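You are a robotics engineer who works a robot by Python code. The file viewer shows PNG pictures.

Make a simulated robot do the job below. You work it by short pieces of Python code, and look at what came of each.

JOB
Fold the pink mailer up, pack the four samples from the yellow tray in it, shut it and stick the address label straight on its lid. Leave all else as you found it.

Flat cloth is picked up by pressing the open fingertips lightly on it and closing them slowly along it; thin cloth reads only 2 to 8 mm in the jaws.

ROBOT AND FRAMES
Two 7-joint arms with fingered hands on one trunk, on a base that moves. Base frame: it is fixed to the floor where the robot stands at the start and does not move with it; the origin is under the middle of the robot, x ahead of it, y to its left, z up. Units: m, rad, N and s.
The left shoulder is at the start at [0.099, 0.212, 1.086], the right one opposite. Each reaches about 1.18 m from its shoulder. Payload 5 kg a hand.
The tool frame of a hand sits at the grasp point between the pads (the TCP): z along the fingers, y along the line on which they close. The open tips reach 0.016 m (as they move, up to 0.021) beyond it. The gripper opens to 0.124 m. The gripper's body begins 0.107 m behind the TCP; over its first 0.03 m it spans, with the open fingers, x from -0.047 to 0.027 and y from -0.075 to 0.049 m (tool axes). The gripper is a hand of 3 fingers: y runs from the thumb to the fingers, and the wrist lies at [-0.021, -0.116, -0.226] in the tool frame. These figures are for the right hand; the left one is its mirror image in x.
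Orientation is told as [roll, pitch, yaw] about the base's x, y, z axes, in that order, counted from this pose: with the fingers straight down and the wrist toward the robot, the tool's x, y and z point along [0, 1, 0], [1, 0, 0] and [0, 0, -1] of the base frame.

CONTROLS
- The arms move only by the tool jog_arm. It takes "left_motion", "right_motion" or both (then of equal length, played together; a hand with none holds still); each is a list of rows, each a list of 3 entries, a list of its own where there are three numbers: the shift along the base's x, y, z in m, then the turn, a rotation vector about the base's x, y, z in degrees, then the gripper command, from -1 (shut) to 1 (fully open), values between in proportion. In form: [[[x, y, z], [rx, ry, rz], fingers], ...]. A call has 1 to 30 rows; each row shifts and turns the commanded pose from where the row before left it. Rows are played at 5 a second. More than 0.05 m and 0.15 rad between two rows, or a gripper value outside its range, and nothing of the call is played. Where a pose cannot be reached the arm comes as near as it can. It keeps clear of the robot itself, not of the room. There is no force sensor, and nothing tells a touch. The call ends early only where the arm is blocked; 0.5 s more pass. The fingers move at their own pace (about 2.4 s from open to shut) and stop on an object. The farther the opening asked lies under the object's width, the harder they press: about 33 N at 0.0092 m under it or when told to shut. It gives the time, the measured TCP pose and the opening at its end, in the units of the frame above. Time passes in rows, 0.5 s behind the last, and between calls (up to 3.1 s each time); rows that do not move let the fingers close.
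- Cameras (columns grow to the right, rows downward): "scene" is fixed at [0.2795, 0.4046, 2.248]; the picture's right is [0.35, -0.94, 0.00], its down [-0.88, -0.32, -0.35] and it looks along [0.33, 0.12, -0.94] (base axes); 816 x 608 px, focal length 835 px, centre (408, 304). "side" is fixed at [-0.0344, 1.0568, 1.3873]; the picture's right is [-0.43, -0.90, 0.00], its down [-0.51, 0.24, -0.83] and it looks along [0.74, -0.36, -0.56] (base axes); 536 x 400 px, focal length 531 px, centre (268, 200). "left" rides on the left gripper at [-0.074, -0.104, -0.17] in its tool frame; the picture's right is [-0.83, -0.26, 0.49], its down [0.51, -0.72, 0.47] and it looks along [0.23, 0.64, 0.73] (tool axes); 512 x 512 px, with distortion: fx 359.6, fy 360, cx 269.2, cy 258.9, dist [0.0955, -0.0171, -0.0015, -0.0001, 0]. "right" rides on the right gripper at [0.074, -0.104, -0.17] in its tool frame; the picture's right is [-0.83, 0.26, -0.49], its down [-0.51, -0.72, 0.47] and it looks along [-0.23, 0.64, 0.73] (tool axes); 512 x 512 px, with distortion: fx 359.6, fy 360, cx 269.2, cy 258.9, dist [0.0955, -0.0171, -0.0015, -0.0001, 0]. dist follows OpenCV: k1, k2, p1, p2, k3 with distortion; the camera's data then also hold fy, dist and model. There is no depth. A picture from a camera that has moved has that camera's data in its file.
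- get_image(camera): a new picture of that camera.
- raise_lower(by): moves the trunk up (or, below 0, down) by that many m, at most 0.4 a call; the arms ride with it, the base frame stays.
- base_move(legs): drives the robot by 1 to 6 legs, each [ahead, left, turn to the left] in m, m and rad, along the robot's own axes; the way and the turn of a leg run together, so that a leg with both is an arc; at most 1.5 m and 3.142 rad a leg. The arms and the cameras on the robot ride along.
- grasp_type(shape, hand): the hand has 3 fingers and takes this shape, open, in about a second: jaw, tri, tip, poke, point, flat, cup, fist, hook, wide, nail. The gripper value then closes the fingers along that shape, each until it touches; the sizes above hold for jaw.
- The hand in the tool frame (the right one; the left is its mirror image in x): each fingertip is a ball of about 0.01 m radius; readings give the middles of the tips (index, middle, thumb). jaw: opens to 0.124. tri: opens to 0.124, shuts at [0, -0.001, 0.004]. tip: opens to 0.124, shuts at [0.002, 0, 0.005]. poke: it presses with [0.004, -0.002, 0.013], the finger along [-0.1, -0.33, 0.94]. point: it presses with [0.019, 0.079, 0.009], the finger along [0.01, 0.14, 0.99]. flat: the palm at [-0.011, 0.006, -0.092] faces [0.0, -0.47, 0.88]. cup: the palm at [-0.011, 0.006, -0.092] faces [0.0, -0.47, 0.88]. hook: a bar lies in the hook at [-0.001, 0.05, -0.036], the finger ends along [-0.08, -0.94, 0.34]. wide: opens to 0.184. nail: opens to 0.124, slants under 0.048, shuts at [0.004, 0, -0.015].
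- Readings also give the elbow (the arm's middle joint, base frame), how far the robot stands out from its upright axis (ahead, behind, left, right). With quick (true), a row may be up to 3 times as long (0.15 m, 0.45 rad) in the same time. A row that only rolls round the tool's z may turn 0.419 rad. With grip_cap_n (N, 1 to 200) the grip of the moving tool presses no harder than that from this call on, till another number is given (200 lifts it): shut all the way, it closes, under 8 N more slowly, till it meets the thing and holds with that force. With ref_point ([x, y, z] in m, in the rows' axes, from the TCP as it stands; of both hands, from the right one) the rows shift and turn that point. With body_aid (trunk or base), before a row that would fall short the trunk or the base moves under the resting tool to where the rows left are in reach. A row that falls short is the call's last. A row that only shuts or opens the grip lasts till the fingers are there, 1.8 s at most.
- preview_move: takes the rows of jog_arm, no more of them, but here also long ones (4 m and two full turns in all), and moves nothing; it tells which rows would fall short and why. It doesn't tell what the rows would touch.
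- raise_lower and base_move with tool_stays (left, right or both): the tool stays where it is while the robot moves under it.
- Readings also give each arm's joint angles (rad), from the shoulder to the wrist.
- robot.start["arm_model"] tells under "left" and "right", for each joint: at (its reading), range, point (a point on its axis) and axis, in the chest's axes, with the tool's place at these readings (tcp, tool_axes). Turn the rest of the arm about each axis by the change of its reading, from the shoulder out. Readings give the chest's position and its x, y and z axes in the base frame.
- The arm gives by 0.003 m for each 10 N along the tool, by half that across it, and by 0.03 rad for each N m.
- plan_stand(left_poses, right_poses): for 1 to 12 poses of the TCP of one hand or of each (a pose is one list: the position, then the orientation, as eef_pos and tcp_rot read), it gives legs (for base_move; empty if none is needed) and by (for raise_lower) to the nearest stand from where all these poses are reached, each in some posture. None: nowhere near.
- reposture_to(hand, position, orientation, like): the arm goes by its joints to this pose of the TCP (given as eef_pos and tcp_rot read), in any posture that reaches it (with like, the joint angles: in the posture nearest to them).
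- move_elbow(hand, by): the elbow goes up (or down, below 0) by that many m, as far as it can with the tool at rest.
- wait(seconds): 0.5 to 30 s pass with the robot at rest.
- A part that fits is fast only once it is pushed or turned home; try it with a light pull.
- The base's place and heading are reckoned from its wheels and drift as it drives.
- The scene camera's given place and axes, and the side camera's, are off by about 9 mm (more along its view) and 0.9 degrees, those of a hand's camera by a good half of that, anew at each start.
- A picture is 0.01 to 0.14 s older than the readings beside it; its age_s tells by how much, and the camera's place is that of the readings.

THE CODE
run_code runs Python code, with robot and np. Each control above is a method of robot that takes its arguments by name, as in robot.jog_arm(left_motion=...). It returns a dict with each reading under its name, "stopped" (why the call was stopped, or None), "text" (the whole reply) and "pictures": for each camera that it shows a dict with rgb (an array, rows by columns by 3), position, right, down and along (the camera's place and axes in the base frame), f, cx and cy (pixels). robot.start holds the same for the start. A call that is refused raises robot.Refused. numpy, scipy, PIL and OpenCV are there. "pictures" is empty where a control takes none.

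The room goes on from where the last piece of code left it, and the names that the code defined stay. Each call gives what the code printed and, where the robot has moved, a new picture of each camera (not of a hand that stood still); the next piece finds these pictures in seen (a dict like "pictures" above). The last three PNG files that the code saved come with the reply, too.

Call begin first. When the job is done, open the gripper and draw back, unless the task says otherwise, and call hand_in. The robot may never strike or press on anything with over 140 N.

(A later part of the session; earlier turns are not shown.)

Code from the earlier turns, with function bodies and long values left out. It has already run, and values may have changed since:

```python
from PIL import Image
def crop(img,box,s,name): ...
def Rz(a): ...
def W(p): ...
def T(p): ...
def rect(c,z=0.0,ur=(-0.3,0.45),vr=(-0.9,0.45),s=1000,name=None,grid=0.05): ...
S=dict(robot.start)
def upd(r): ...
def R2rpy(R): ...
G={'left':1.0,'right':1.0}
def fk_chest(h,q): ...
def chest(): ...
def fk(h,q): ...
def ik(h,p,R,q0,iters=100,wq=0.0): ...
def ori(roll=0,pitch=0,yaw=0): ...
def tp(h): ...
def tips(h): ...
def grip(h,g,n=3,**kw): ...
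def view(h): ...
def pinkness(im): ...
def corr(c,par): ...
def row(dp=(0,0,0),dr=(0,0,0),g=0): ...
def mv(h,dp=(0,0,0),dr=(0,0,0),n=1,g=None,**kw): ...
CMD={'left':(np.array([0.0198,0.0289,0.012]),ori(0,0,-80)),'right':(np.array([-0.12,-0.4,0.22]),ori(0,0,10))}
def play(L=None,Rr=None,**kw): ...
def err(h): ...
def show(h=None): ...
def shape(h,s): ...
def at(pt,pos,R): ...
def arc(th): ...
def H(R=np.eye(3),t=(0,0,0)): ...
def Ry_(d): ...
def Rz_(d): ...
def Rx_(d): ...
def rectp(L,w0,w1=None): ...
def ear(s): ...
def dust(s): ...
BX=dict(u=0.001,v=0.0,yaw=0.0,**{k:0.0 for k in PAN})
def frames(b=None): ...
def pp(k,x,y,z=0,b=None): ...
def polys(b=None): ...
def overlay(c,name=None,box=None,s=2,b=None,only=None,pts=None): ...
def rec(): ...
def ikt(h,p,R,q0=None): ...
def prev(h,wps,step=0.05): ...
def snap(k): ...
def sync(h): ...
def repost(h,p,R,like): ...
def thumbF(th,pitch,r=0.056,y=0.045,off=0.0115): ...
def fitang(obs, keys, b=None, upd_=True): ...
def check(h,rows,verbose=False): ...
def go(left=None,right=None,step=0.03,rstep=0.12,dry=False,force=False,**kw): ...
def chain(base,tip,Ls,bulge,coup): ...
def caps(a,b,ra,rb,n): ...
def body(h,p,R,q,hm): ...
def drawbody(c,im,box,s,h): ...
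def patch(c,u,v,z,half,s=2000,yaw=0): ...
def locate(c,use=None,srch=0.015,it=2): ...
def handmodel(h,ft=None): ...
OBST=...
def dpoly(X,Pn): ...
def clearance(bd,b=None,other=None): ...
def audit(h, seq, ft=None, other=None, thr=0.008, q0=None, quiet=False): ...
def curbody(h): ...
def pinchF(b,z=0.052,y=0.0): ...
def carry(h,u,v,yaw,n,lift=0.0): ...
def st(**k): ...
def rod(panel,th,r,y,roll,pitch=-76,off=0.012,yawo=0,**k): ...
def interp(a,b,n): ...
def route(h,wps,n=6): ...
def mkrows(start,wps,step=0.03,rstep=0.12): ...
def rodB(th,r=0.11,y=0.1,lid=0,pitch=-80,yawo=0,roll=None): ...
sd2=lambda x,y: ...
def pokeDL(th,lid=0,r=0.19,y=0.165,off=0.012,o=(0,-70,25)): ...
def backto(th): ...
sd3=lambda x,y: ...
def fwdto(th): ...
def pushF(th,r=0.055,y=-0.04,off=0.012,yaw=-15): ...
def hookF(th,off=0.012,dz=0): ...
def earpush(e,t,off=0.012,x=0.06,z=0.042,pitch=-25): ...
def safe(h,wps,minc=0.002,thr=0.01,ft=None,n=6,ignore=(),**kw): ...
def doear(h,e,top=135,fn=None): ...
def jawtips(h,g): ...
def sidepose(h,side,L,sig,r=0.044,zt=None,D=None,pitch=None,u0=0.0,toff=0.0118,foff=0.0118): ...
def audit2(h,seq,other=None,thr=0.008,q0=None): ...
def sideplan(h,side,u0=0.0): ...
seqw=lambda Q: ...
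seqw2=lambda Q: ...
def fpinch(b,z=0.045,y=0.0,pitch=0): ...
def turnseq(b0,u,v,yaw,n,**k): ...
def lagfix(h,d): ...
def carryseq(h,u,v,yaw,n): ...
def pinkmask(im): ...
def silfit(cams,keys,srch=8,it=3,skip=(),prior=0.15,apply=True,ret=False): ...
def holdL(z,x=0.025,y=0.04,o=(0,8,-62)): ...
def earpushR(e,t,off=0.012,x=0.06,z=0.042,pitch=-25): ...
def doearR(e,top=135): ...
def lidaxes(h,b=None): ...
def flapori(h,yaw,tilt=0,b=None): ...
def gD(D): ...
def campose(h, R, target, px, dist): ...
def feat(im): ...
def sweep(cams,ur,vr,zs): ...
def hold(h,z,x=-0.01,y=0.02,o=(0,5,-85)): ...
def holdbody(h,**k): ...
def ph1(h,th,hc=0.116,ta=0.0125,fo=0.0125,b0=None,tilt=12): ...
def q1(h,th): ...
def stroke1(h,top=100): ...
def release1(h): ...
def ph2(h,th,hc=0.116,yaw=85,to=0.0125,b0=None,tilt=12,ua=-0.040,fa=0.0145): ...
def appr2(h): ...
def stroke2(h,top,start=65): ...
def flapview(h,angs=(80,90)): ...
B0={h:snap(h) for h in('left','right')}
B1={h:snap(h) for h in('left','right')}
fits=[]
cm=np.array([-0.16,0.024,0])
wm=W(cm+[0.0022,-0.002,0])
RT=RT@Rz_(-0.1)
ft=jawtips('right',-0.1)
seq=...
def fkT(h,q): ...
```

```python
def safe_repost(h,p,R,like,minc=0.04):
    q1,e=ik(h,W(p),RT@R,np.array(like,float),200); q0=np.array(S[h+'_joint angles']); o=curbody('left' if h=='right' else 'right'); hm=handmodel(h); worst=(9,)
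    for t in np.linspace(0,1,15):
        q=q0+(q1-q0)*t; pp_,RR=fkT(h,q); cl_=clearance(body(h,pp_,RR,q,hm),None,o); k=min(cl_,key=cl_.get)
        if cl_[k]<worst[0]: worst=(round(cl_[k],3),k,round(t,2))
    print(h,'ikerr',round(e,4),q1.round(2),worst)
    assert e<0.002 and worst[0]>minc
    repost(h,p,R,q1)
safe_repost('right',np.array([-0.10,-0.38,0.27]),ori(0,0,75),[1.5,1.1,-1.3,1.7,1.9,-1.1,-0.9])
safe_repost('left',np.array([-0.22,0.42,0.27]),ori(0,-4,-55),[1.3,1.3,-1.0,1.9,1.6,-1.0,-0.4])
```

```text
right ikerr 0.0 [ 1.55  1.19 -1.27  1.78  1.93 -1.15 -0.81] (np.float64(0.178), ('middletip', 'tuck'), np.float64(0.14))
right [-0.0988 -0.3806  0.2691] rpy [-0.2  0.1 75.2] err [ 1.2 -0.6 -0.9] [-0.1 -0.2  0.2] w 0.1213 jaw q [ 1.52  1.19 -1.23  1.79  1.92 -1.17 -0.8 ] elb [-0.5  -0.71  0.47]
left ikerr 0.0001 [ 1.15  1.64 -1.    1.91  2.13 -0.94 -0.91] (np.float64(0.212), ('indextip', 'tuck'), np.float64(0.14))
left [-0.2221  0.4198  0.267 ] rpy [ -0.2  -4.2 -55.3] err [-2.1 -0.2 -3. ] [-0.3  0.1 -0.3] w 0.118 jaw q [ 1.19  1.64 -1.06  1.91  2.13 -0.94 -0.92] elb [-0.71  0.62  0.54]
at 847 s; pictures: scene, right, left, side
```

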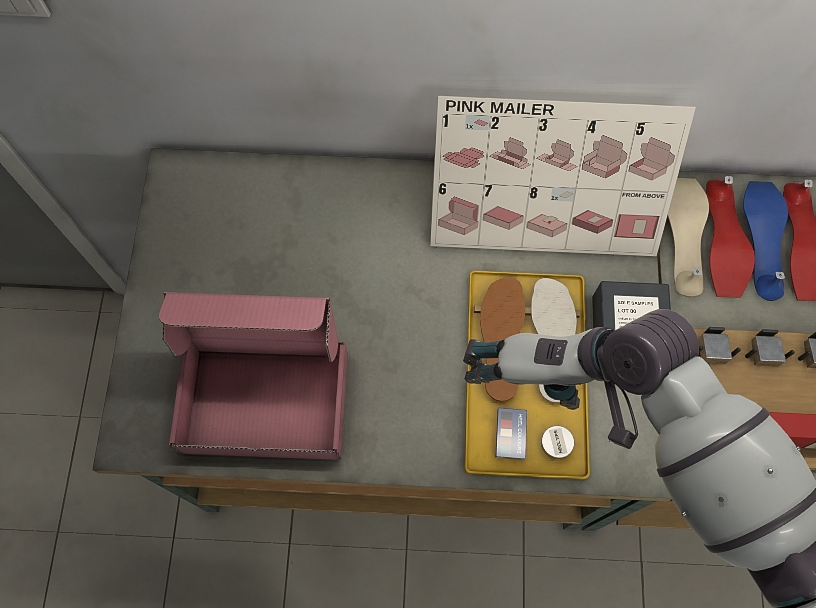

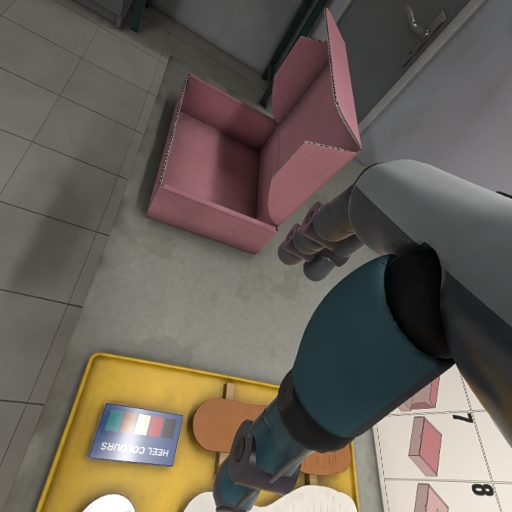

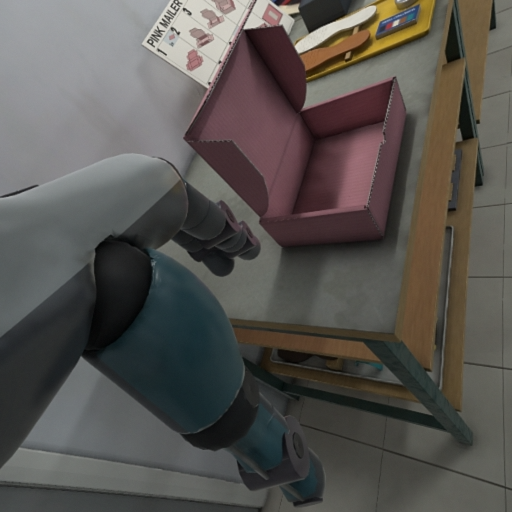

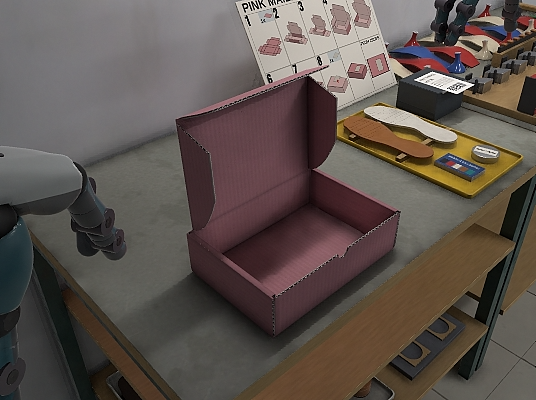

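```python
def settle(h,p,R=None,g=None,it=2,axes=(1,1,1)):
    # move so that the measured TCP is at p
    R=CMD[h][1] if R is None else R; g=G[h] if g is None else g
    for _ in range(it):
        e=(np.array(p)-tp(h)[0])*axes
        if np.abs(e).max()<0.0008: break
        go(**{h:[(CMD[h][0]+e,R,g,2)]},force=True)
    show(h)
Rp=ori(0,0,90); gp=-0.06
safe('right',[(np.array([0.035,-0.375,0.12]),Rp,gp),(np.array([0.035,-0.375,0.05]),Rp,gp)],ft=jawtips('right',gp))
settle('right',[0.035,-0.375,0.05])
cr=snap('right'); 
a=overlay(cr,None,s=1.6,only=[],pts=[[0.035,-0.352,0.021],[0.035,-0.397,0.021],[-0.052,-0.381,0.021]])
b=rect(cr,0.021,(-0.1,0.105),(-0.53,-0.3),4000,grid=0.025)
Image.fromarray(np.hstack([a[:819],b[:819]])).save('a.png'); print(tips('right'))
```

```text
right ikerr 0.000 margin (0.71, 5, 6) q [ 1.35  0.76 -1.27  1.06  1.95 -1.25 -1.45] 
right [ 0.0338 -0.3742  0.0516] rpy [-0.2 -0.1 89.9] err [-0.   0.3  1.3] [ 0.1 -0.2 -0.1] w 0.0584 jaw q [ 1.36  0.77 -1.26  1.09  1.94 -1.24 -1.44] elb [-0.37 -0.59  0.36]
[[ 0.0263 -0.3357  0.0465]
 [ 0.0495 -0.3346  0.0463]
 [ 0.0337 -0.4146  0.0474]]
at 851 s; pictures: scene, right, side, a.png
```

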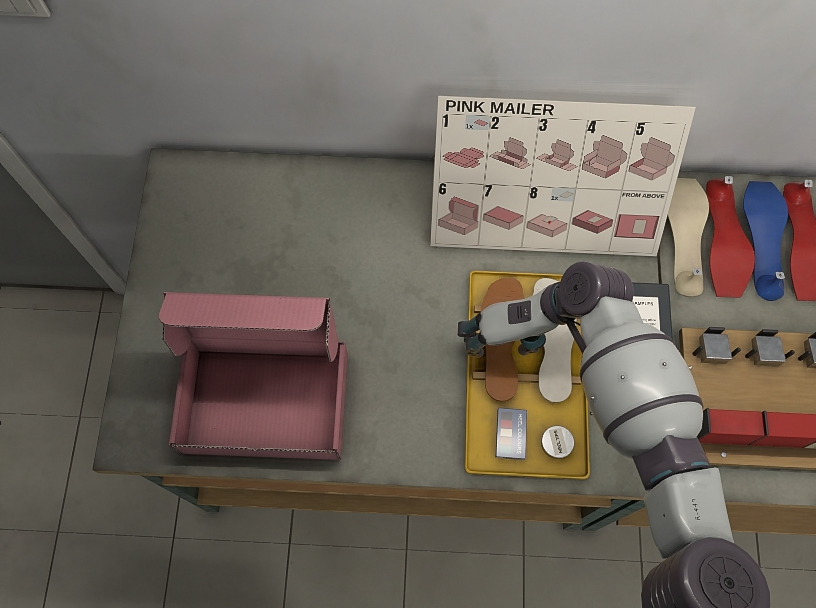

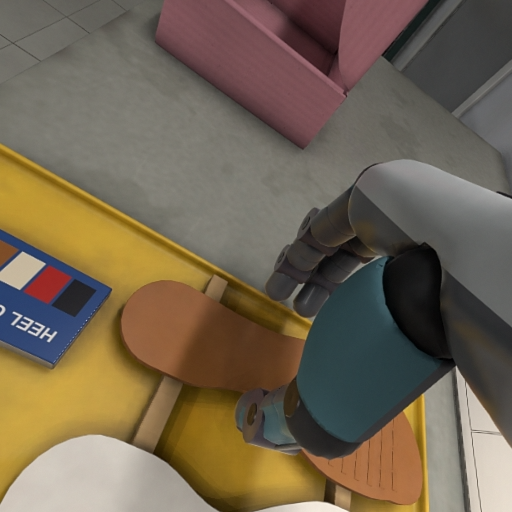

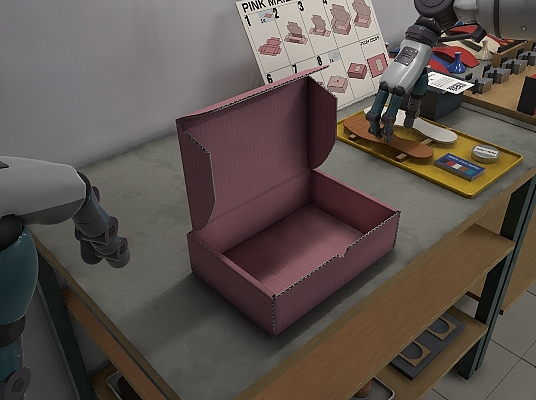

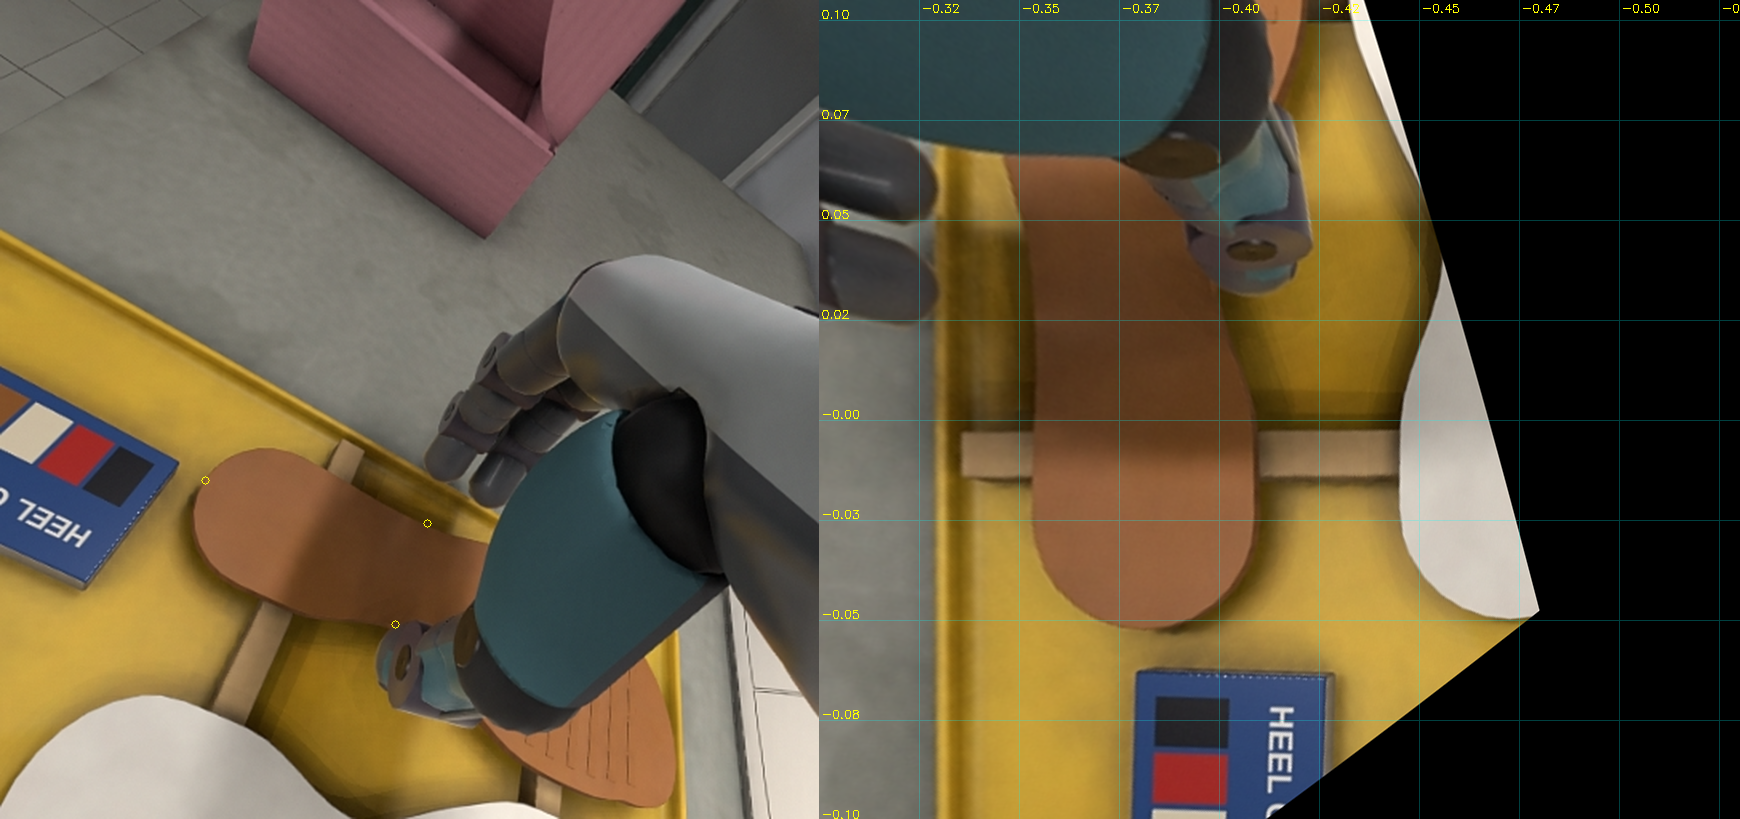

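```python
go(right=[(np.array([0.035,-0.3752,0.0225]),Rp,gp,4)]); upd(robot.wait(seconds=0.5)); show('right'); print(tips('right'))
grip('right',-1,5,grip_cap_n=25); show('right'); print(tips('right'))
mv('right',(0,0,0.03),n=4); upd(robot.wait(seconds=0.5)); show('right')
cd=snap('side'); crop(cd['rgb'],(330,60,536,200),5,'a.png')
```

```text
right [ 0.0348 -0.3761  0.0219] rpy [-0.2 -0.1 89.9] err [-0.2 -0.9 -0.6] [ 0.1 -0.2 -0.1] w 0.0584 jaw q [ 1.33  0.74 -1.25  1.04  1.93 -1.23 -1.48] elb [-0.37 -0.58  0.35]
[[ 0.0273 -0.3375  0.0168]
 [ 0.0505 -0.3365  0.0166]
 [ 0.0348 -0.4165  0.0177]]
right [ 0.0349 -0.3758  0.022 ] rpy [-0.2 -0.1 89.9] err [-0.1 -0.6 -0.5] [ 0.1 -0.2 -0.1] w 0.0407 jaw q [ 1.33  0.74 -1.25  1.03  1.93 -1.23 -1.48] elb [-0.37 -0.58  0.35]
[[ 0.0261 -0.3471  0.0171]
 [ 0.0497 -0.3423  0.0179]
 [ 0.0347 -0.4064  0.0177]]
right [ 0.0345 -0.3763  0.0533] rpy [-0.2 -0.1 89.9] err [-0.5 -1.1  0.8] [ 0.1 -0.2 -0.1] w 0.0403 jaw q [ 1.35  0.77 -1.23  1.09  1.92 -1.25 -1.43] elb [-0.37 -0.59  0.36]
at 856 s; pictures: scene, right, side, a.png
```

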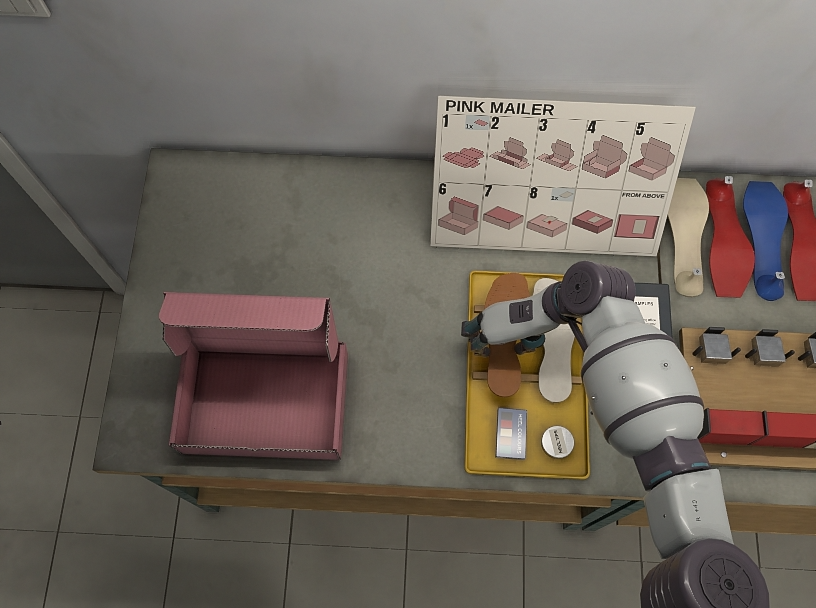

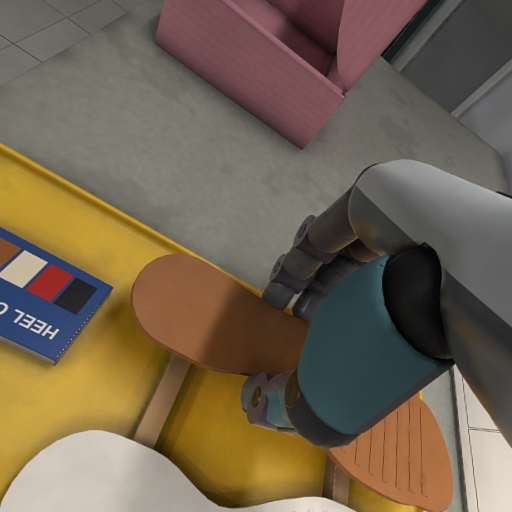

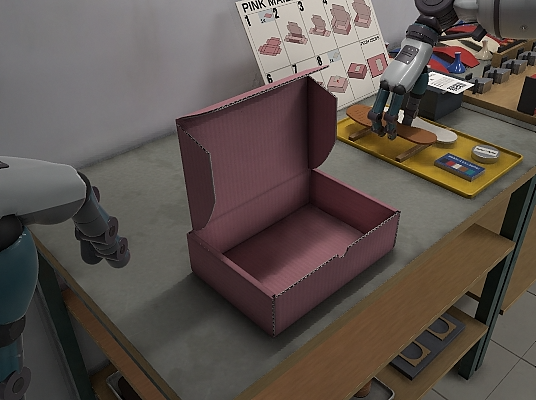

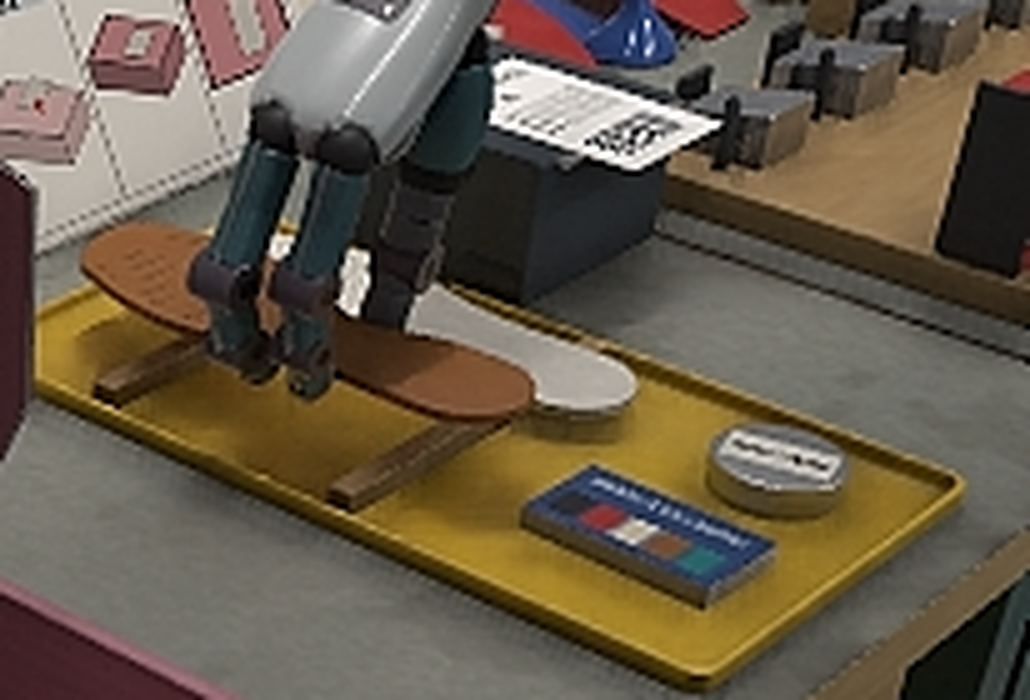

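```python
HELD={'right':None,'left':None}
_hm2=handmodel
def handmodel(h,ft=None):
    n,Pn,r=_hm2(h,ft)
    if HELD[h] is not None: return n+['load']*len(HELD[h]),np.vstack([Pn,HELD[h]]),np.r_[r,np.full(len(HELD[h]),0.003)]
    return n,Pn,r
def outline(P,n=4):
    P=np.array(P,float); return np.vstack([np.linspace(P[i],P[(i+1)%len(P)],n,endpoint=False) for i in range(len(P))])
so=outline([(-0.050,-0.381),(-0.035,-0.357),(0.04,-0.354),(0.10,-0.342),(0.15,-0.353),(0.174,-0.39),(0.15,-0.411),(0.10,-0.415),(0.04,-0.394),(-0.035,-0.405)])
HELD['right']=(np.c_[so,np.full(len(so),0.018)]-[0.0349,-0.3758,0.022])@Rp
def bxp(x,y,z): p=pp('base',x,y); p[2]=z; return p
Rq=Rz_(BX['yaw'])@ori(0,-3,0)
w=[(np.array([0.02,-0.376,0.12]),Rp,-1),(np.array([-0.12,-0.30,0.125]),ori(0,0,45),-1),(bxp(-0.085,-0.2,0.125),ori(0,0,5),-1),(bxp(-0.07,0.0275,0.125),Rq,-1),(bxp(-0.02,0.0275,0.11),Rq,-1),(bxp(0.0,0.0275,0.085),Rq,-1)]
safe('right',w,thr=0.02); upd(robot.wait(seconds=0.5)); show('right')
cs,cd,cr,cl=snap('scene'),snap('side'),snap('right'),snap('left')
p,R=tp('right'); X=p+HELD['right']@R.T
Image.fromarray(np.hstack([overlay(cs,None,(140,280,400,500),3.5,only=['base'],pts=X),overlay(cr,None,s=770/512,only=['base'],pts=X)])).save('a.png')
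```

```text
right ikerr 0.000 margin (0.29, 17, 4) q [ 1.27  0.32 -1.39  1.79  0.37 -1.53  1.38] load-Ls 14@35; load-Li 14@35; load-Rs 14@35; load-Ri 14@35; load-L 20@35
right [-0.0747  0.0575  0.0843] rpy [ 0.1 -3.2  0.5] err [ 1.2 -0.3 -0.7] [ 0.1 -0.2 -0. ] w 0.0402 jaw q [ 1.27  0.32 -1.39  1.79  0.36 -1.53  1.38] elb [-0.31 -0.39  0.28]
at 863 s; pictures: scene, right, side, a.png
```

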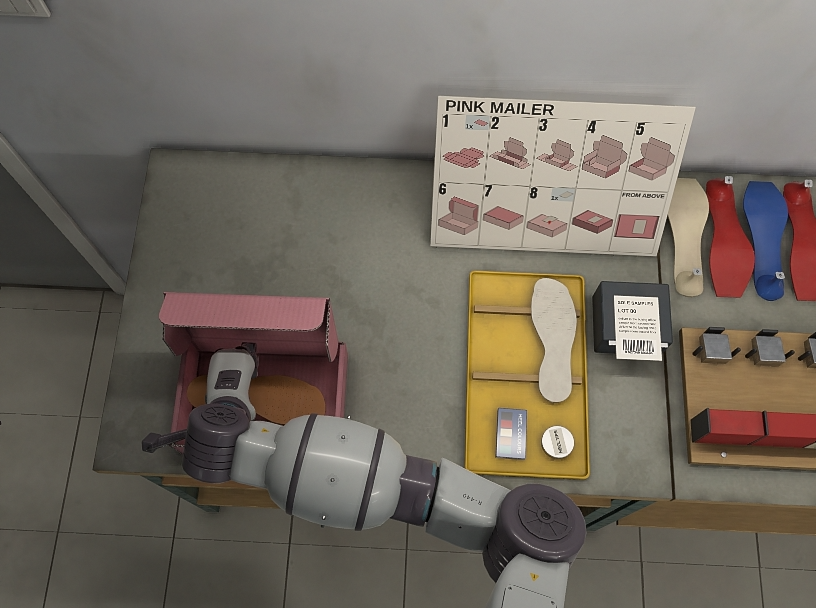

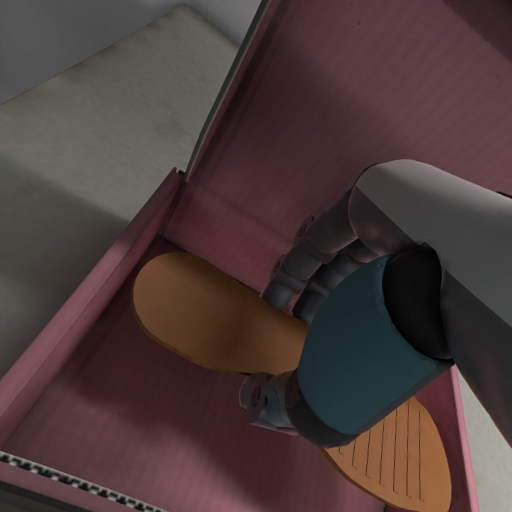

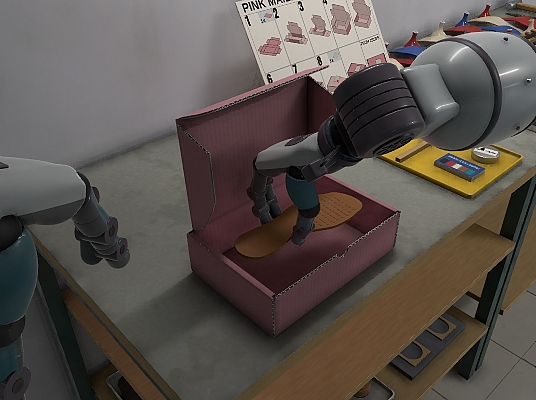

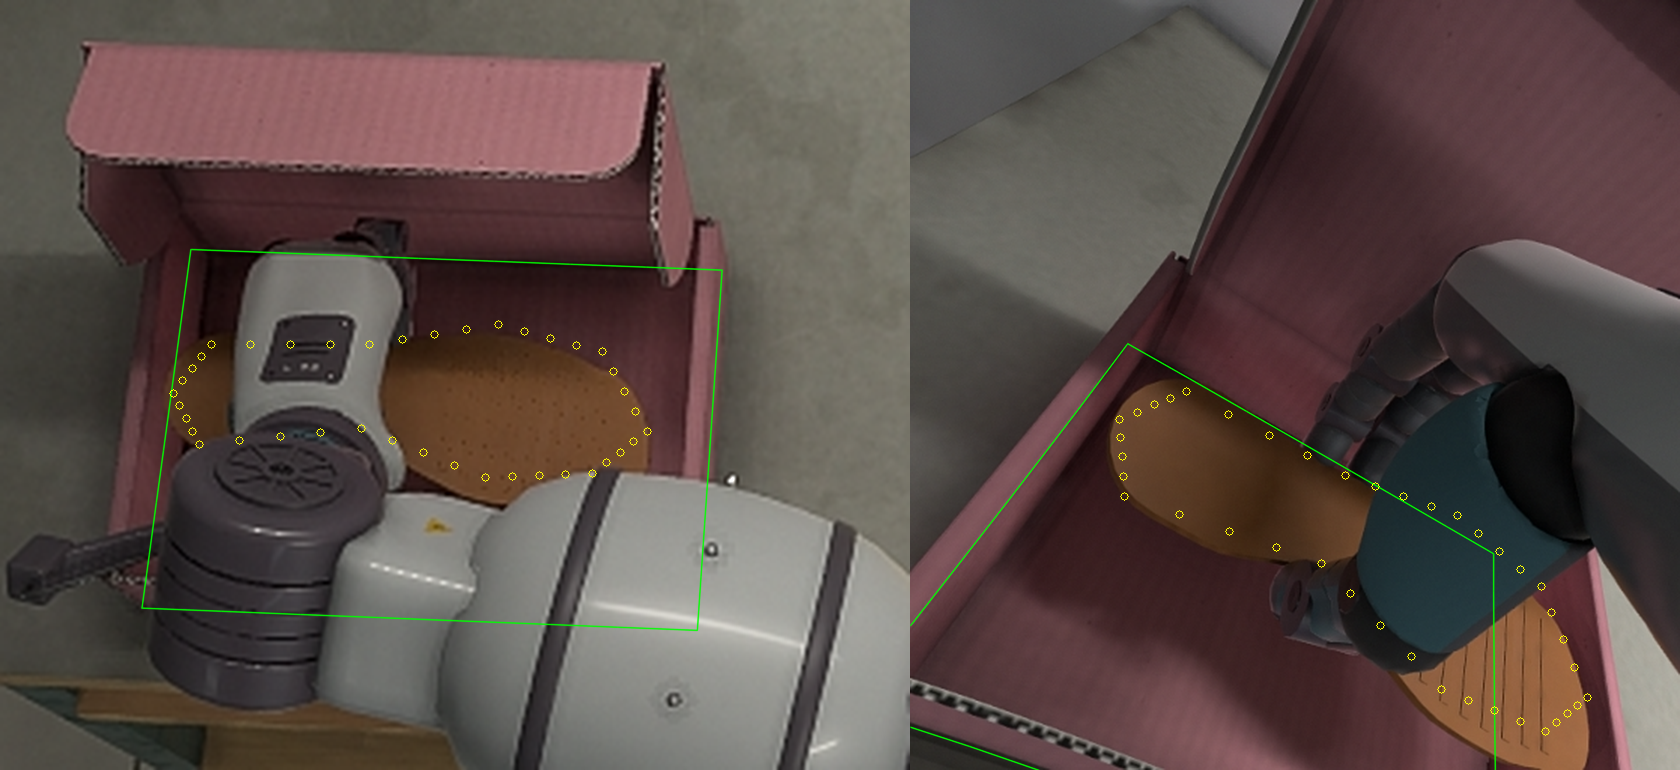

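```python
Rq=Rz_(BX['yaw']+3.5)@ori(0,-3,0)
audit('right',[(bxp(0.016,0.027,0.018),Rq,None)],ft=jawtips('right',-0.18),thr=0.015)
go(right=[(bxp(0.012,0.027,0.06),Rq,-1,3),(bxp(0.016,0.027,0.0185),Rq,-1,5)]); upd(robot.wait(seconds=0.5)); show('right'); print(tips('right'))
grip('right',-0.18,3); HELD['right']=None
go(right=[(bxp(0.012,0.027,0.06),Rq,-0.18,4),(bxp(-0.03,0.027,0.11),Rq,-0.18,3)])
safe('right',[(bxp(-0.08,0.0,0.125),Rq,-0.18),(bxp(-0.085,-0.2,0.125),ori(0,0,10),-0.18),(np.array([-0.12,-0.32,0.125]),ori(0,0,50),-0.12)],thr=0.02)
cs,cd,cl=snap('scene'),snap('side'),snap('left')
silfit([cs,cd,cl],['u','v','yaw','lid'])
def boxview(c,z=0.008,s=3000):
    return rect(c,z,(BX['u']-0.11,BX['u']+0.11),(BX['v']-0.15,BX['v']+0.15),s,grid=0.05)
Image.fromarray(np.hstack([boxview(cs),boxview(cl)])).save('a.png')
```

```text
right ikerr 0.000 margin (0.64, 0, 6) q [ 1.22  0.32 -1.44  1.68  0.32 -1.37  1.34] middle-B 1@0; thumbtip-base 1@0; middletip-base 3@0; indextip-base 3@0; thumbtip-table 4@0; middle-lid 4@0; middletip-table 5@0; indextip-table 5@0; load-base 7@0; load-table 10@0; load-Ri 13@0; index-B 13@0; load-BR 13@0; load-Li 14@0; load-BL 14@0
right [-0.0596  0.0568  0.0197] rpy [ 0.1 -2.8  3.9] err [ 0.2 -0.6  1.2] [ 0.1  0.2 -0.2] w 0.0402 jaw q [ 1.23  0.32 -1.44  1.68  0.33 -1.37  1.34] elb [-0.32 -0.4   0.26]
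[[-0.0314  0.0676  0.0163]
 [-0.0269  0.0436  0.016 ]
 [-0.0907  0.0554  0.0149]]
right ikerr 0.000 margin (0.29, 11, 4) q [ 1.38  1.19 -1.41  1.96  1.38 -0.75 -0.1 ] 
fit {'u': -0.0752, 'v': 0.0303, 'yaw': 0.7, 'lid': -2.0} n 949 med 1.07
at 872 s; pictures: scene, right, side, a.png
```

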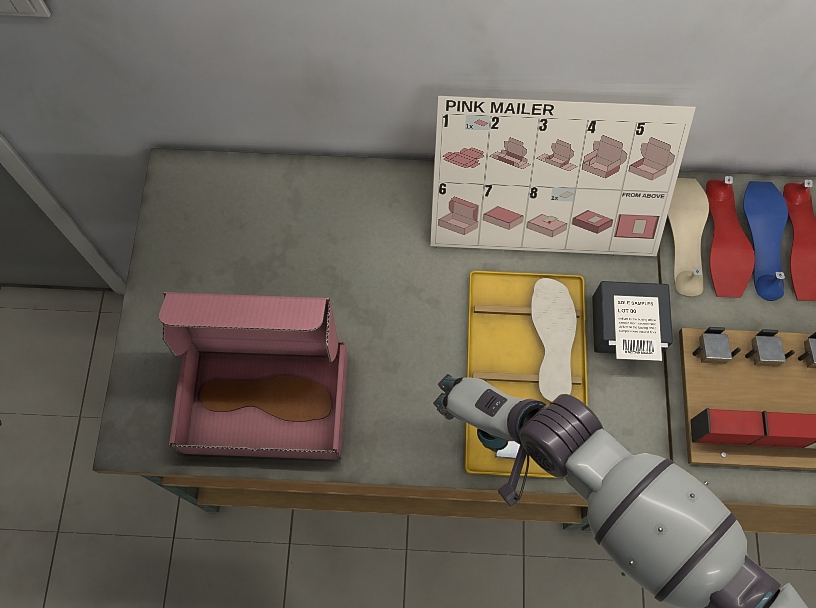

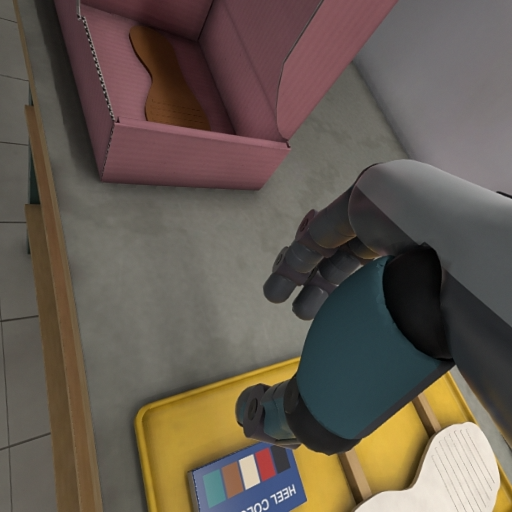

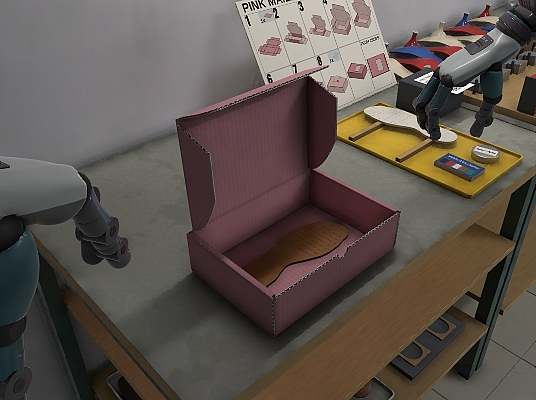

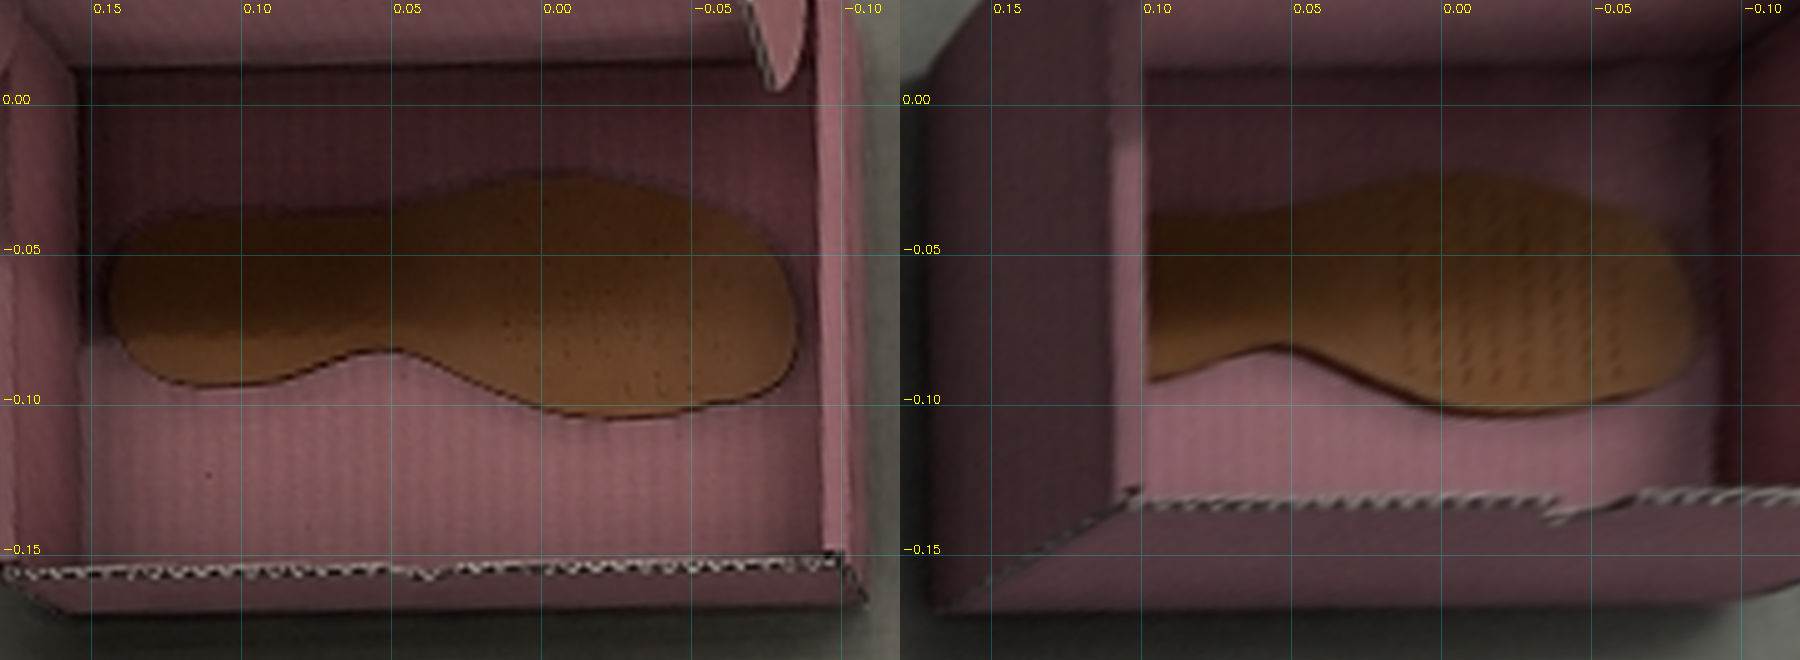

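```python
OBST['printer']=((0.048,0.158),(-0.662,-0.543),(0,0.076))
gp=-0.14; Rp=ori(0,2,90)
for u in (0.03,0.035):
    audit('right',[(np.array([u,-0.476,z]),Rp,None) for z in (0.12,0.08,0.05,0.023)],ft=jawtips('right',gp),thr=0.012)
safe('right',[(np.array([0.02,-0.46,0.13]),Rp,gp),(np.array([0.032,-0.476,0.10]),Rp,gp),(np.array([0.032,-0.476,0.055]),Rp,gp)],ft=jawtips('right',gp)); upd(robot.wait(seconds=0.5)); show('right')
cr=snap('right'); 
a=overlay(cr,None,s=1.6,only=[],pts=[[0.035,-0.455,0.021],[0.035,-0.5,0.021],[0.05,-0.545,0.07],[0.05,-0.545,0.0]])
b=rect(cr,0.021,(-0.1,0.105),(-0.6,-0.4),4000,grid=0.025)
Image.fromarray(np.hstack([a[:819],b[:819]])).save('a.png'); print(tips('right'))
```

```text
right ikerr 0.000 margin (0.64, 0, 6) q [ 1.38  0.8  -1.32  0.91  2.01 -1.3  -1.63] thumbtip-rimR 0@3; middletip-tray 3@3; indextip-tray 3@3; middletip-table 7@3; indextip-table 7@3; thumbtip-tray 8@3; thumb-printer 9@2; thumbtip-table 12@3
right ikerr 0.000 margin (0.64, 0, 6) q [ 1.38  0.79 -1.32  0.88  2.01 -1.3  -1.64] thumbtip-rimR 0@3; middletip-tray 3@3; indextip-tray 3@3; thumb-printer 5@2; middletip-table 7@3; indextip-table 7@3; thumbtip-tray 8@3; thumbtip-table 12@3
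right ikerr 0.000 margin (0.66, 11, 6) q [ 1.41  0.82 -1.32  0.95  2.   -1.32 -1.59] thumb-printer 8@17
right [ 0.0322 -0.4763  0.0545] rpy [-0.1  2.1 89.9] err [ 0.2 -0.3 -0.5] [-0.1 -0.1 -0.1] w 0.0524 jaw q [ 1.39  0.82 -1.28  0.96  1.97 -1.33 -1.58] elb [-0.38 -0.61  0.38]
[[ 0.024  -0.441   0.0488]
 [ 0.0475 -0.4391  0.0479]
 [ 0.0316 -0.5139  0.0516]]
at 876 s; pictures: scene, right, side, a.png
```

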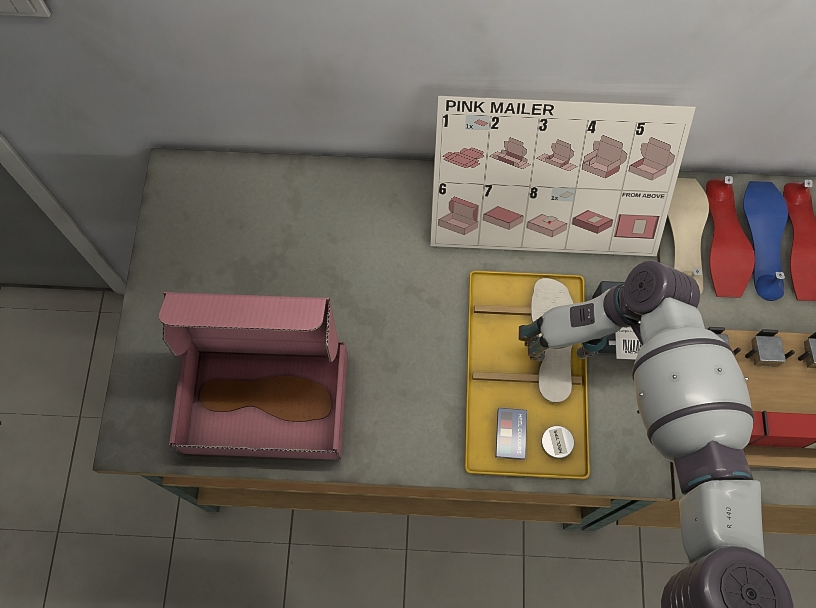

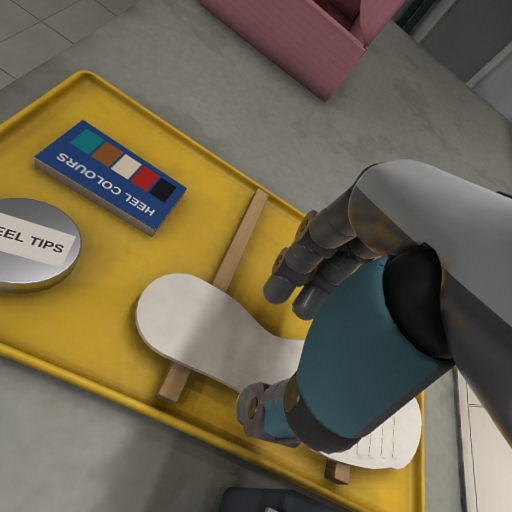

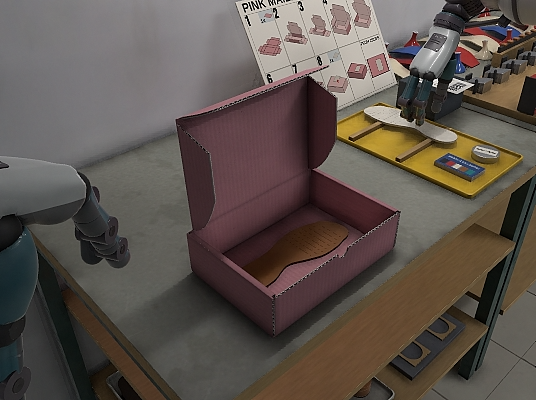

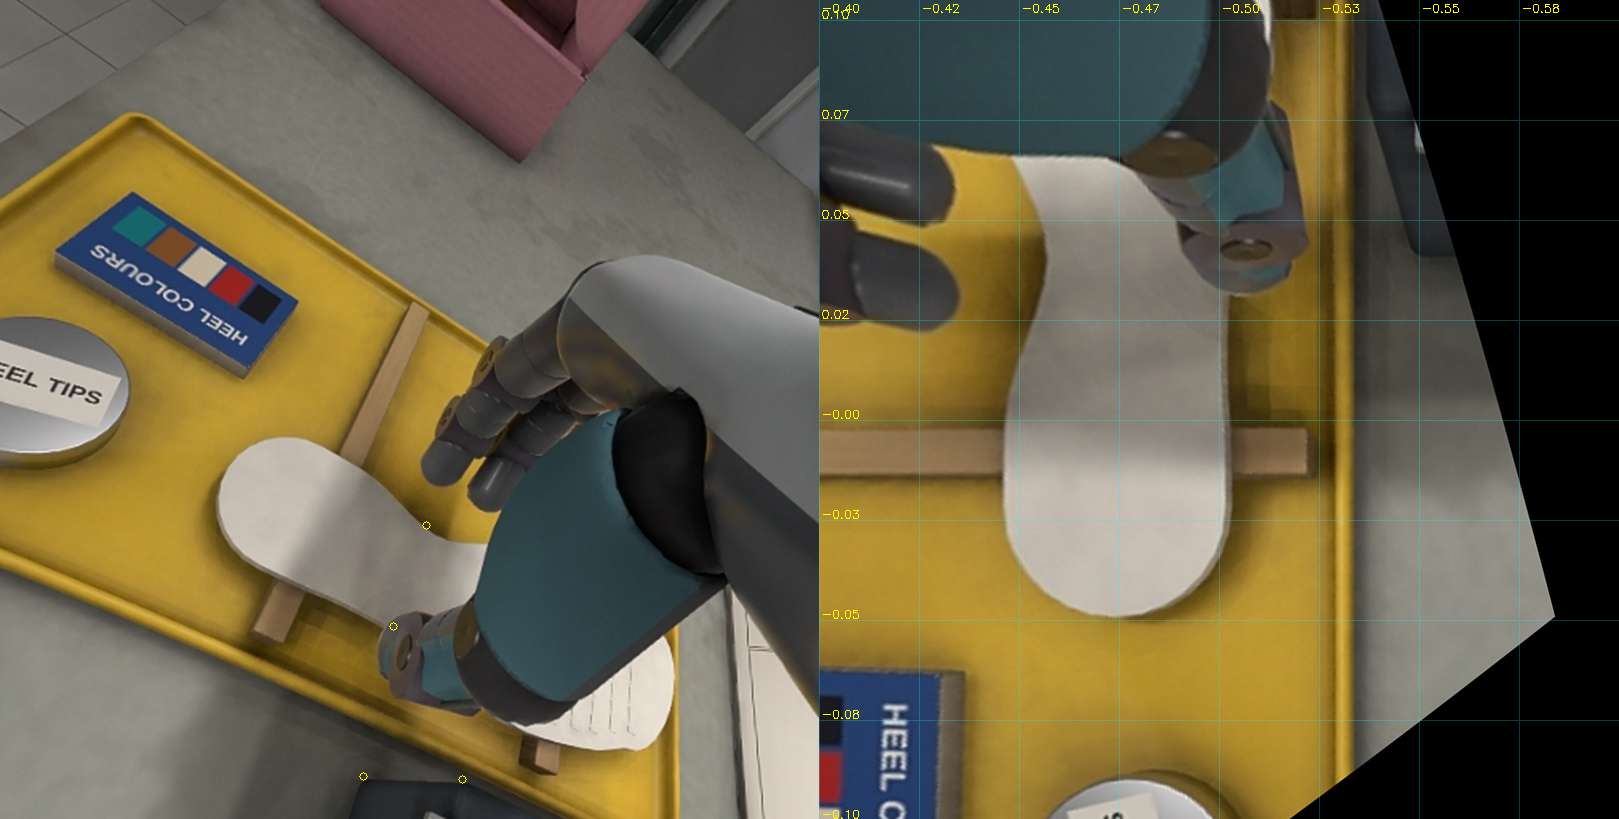

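```python
gp=-0.08; Rp=ori(0,1,90)
go(right=[(np.array([0.036,-0.4775,0.05]),Rp,gp,3),(np.array([0.036,-0.4775,0.023]),Rp,gp,4)]); upd(robot.wait(seconds=0.5)); show('right'); print(tips('right'))
grip('right',-1,5,grip_cap_n=25); show('right'); print(tips('right'))
pg,Rg=tp('right')
mv('right',(0,0.008,0.03),n=4); mv('right',(0,0.03,0.05),n=3); upd(robot.wait(seconds=0.5)); show('right')
so=outline([(-0.048,-0.474),(-0.03,-0.448),(0.04,-0.458),(0.10,-0.434),(0.16,-0.44),(0.177,-0.465),(0.15,-0.497),(0.10,-0.509),(0.04,-0.5),(-0.03,-0.5)])
HELD['right']=(np.c_[so,np.full(len(so),0.018)]-pg)@Rg
cs,cd,cr=snap('scene'),snap('side'),snap('right')
p,R=tp('right'); X=p+HELD['right']@R.T
Image.fromarray(np.hstack([overlay(cd,None,(316,20,536,240),3.5,only=[],pts=X),overlay(cr,None,s=770/512,only=[],pts=X)])).save('a.png')
```

```text
right [ 0.0354 -0.479   0.0221] rpy [ 0.1  1.3 90. ] err [-0.6 -1.5 -0.9] [-0.3  0.1 -0. ] w 0.055 jaw q [ 1.37  0.78 -1.29  0.87  2.   -1.32 -1.65] elb [-0.37 -0.59  0.37]
[[ 0.0271 -0.4414  0.0165]
 [ 0.0505 -0.4405  0.0158]
 [ 0.0355 -0.5181  0.0188]]
right [ 0.0355 -0.4789  0.0222] rpy [ 0.   1.3 90. ] err [-0.5 -1.4 -0.8] [-0.3  0.  -0. ] w 0.042 jaw q [ 1.37  0.78 -1.29  0.87  2.   -1.32 -1.65] elb [-0.37 -0.59  0.37]
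[[ 0.0277 -0.4478  0.0163]
 [ 0.0512 -0.4472  0.0167]
 [ 0.0357 -0.5106  0.0199]]
right [ 0.0365 -0.4413  0.1027] rpy [ 0.1  0.8 89.9] err [ 0.5 -1.8 -0.3] [ 0.2  0.1 -0.1] w 0.0419 jaw q [ 1.44  0.84 -1.29  1.05  1.99 -1.34 -1.48] elb [-0.38 -0.61  0.4 ]
at 883 s; pictures: scene, right, side, a.png
```

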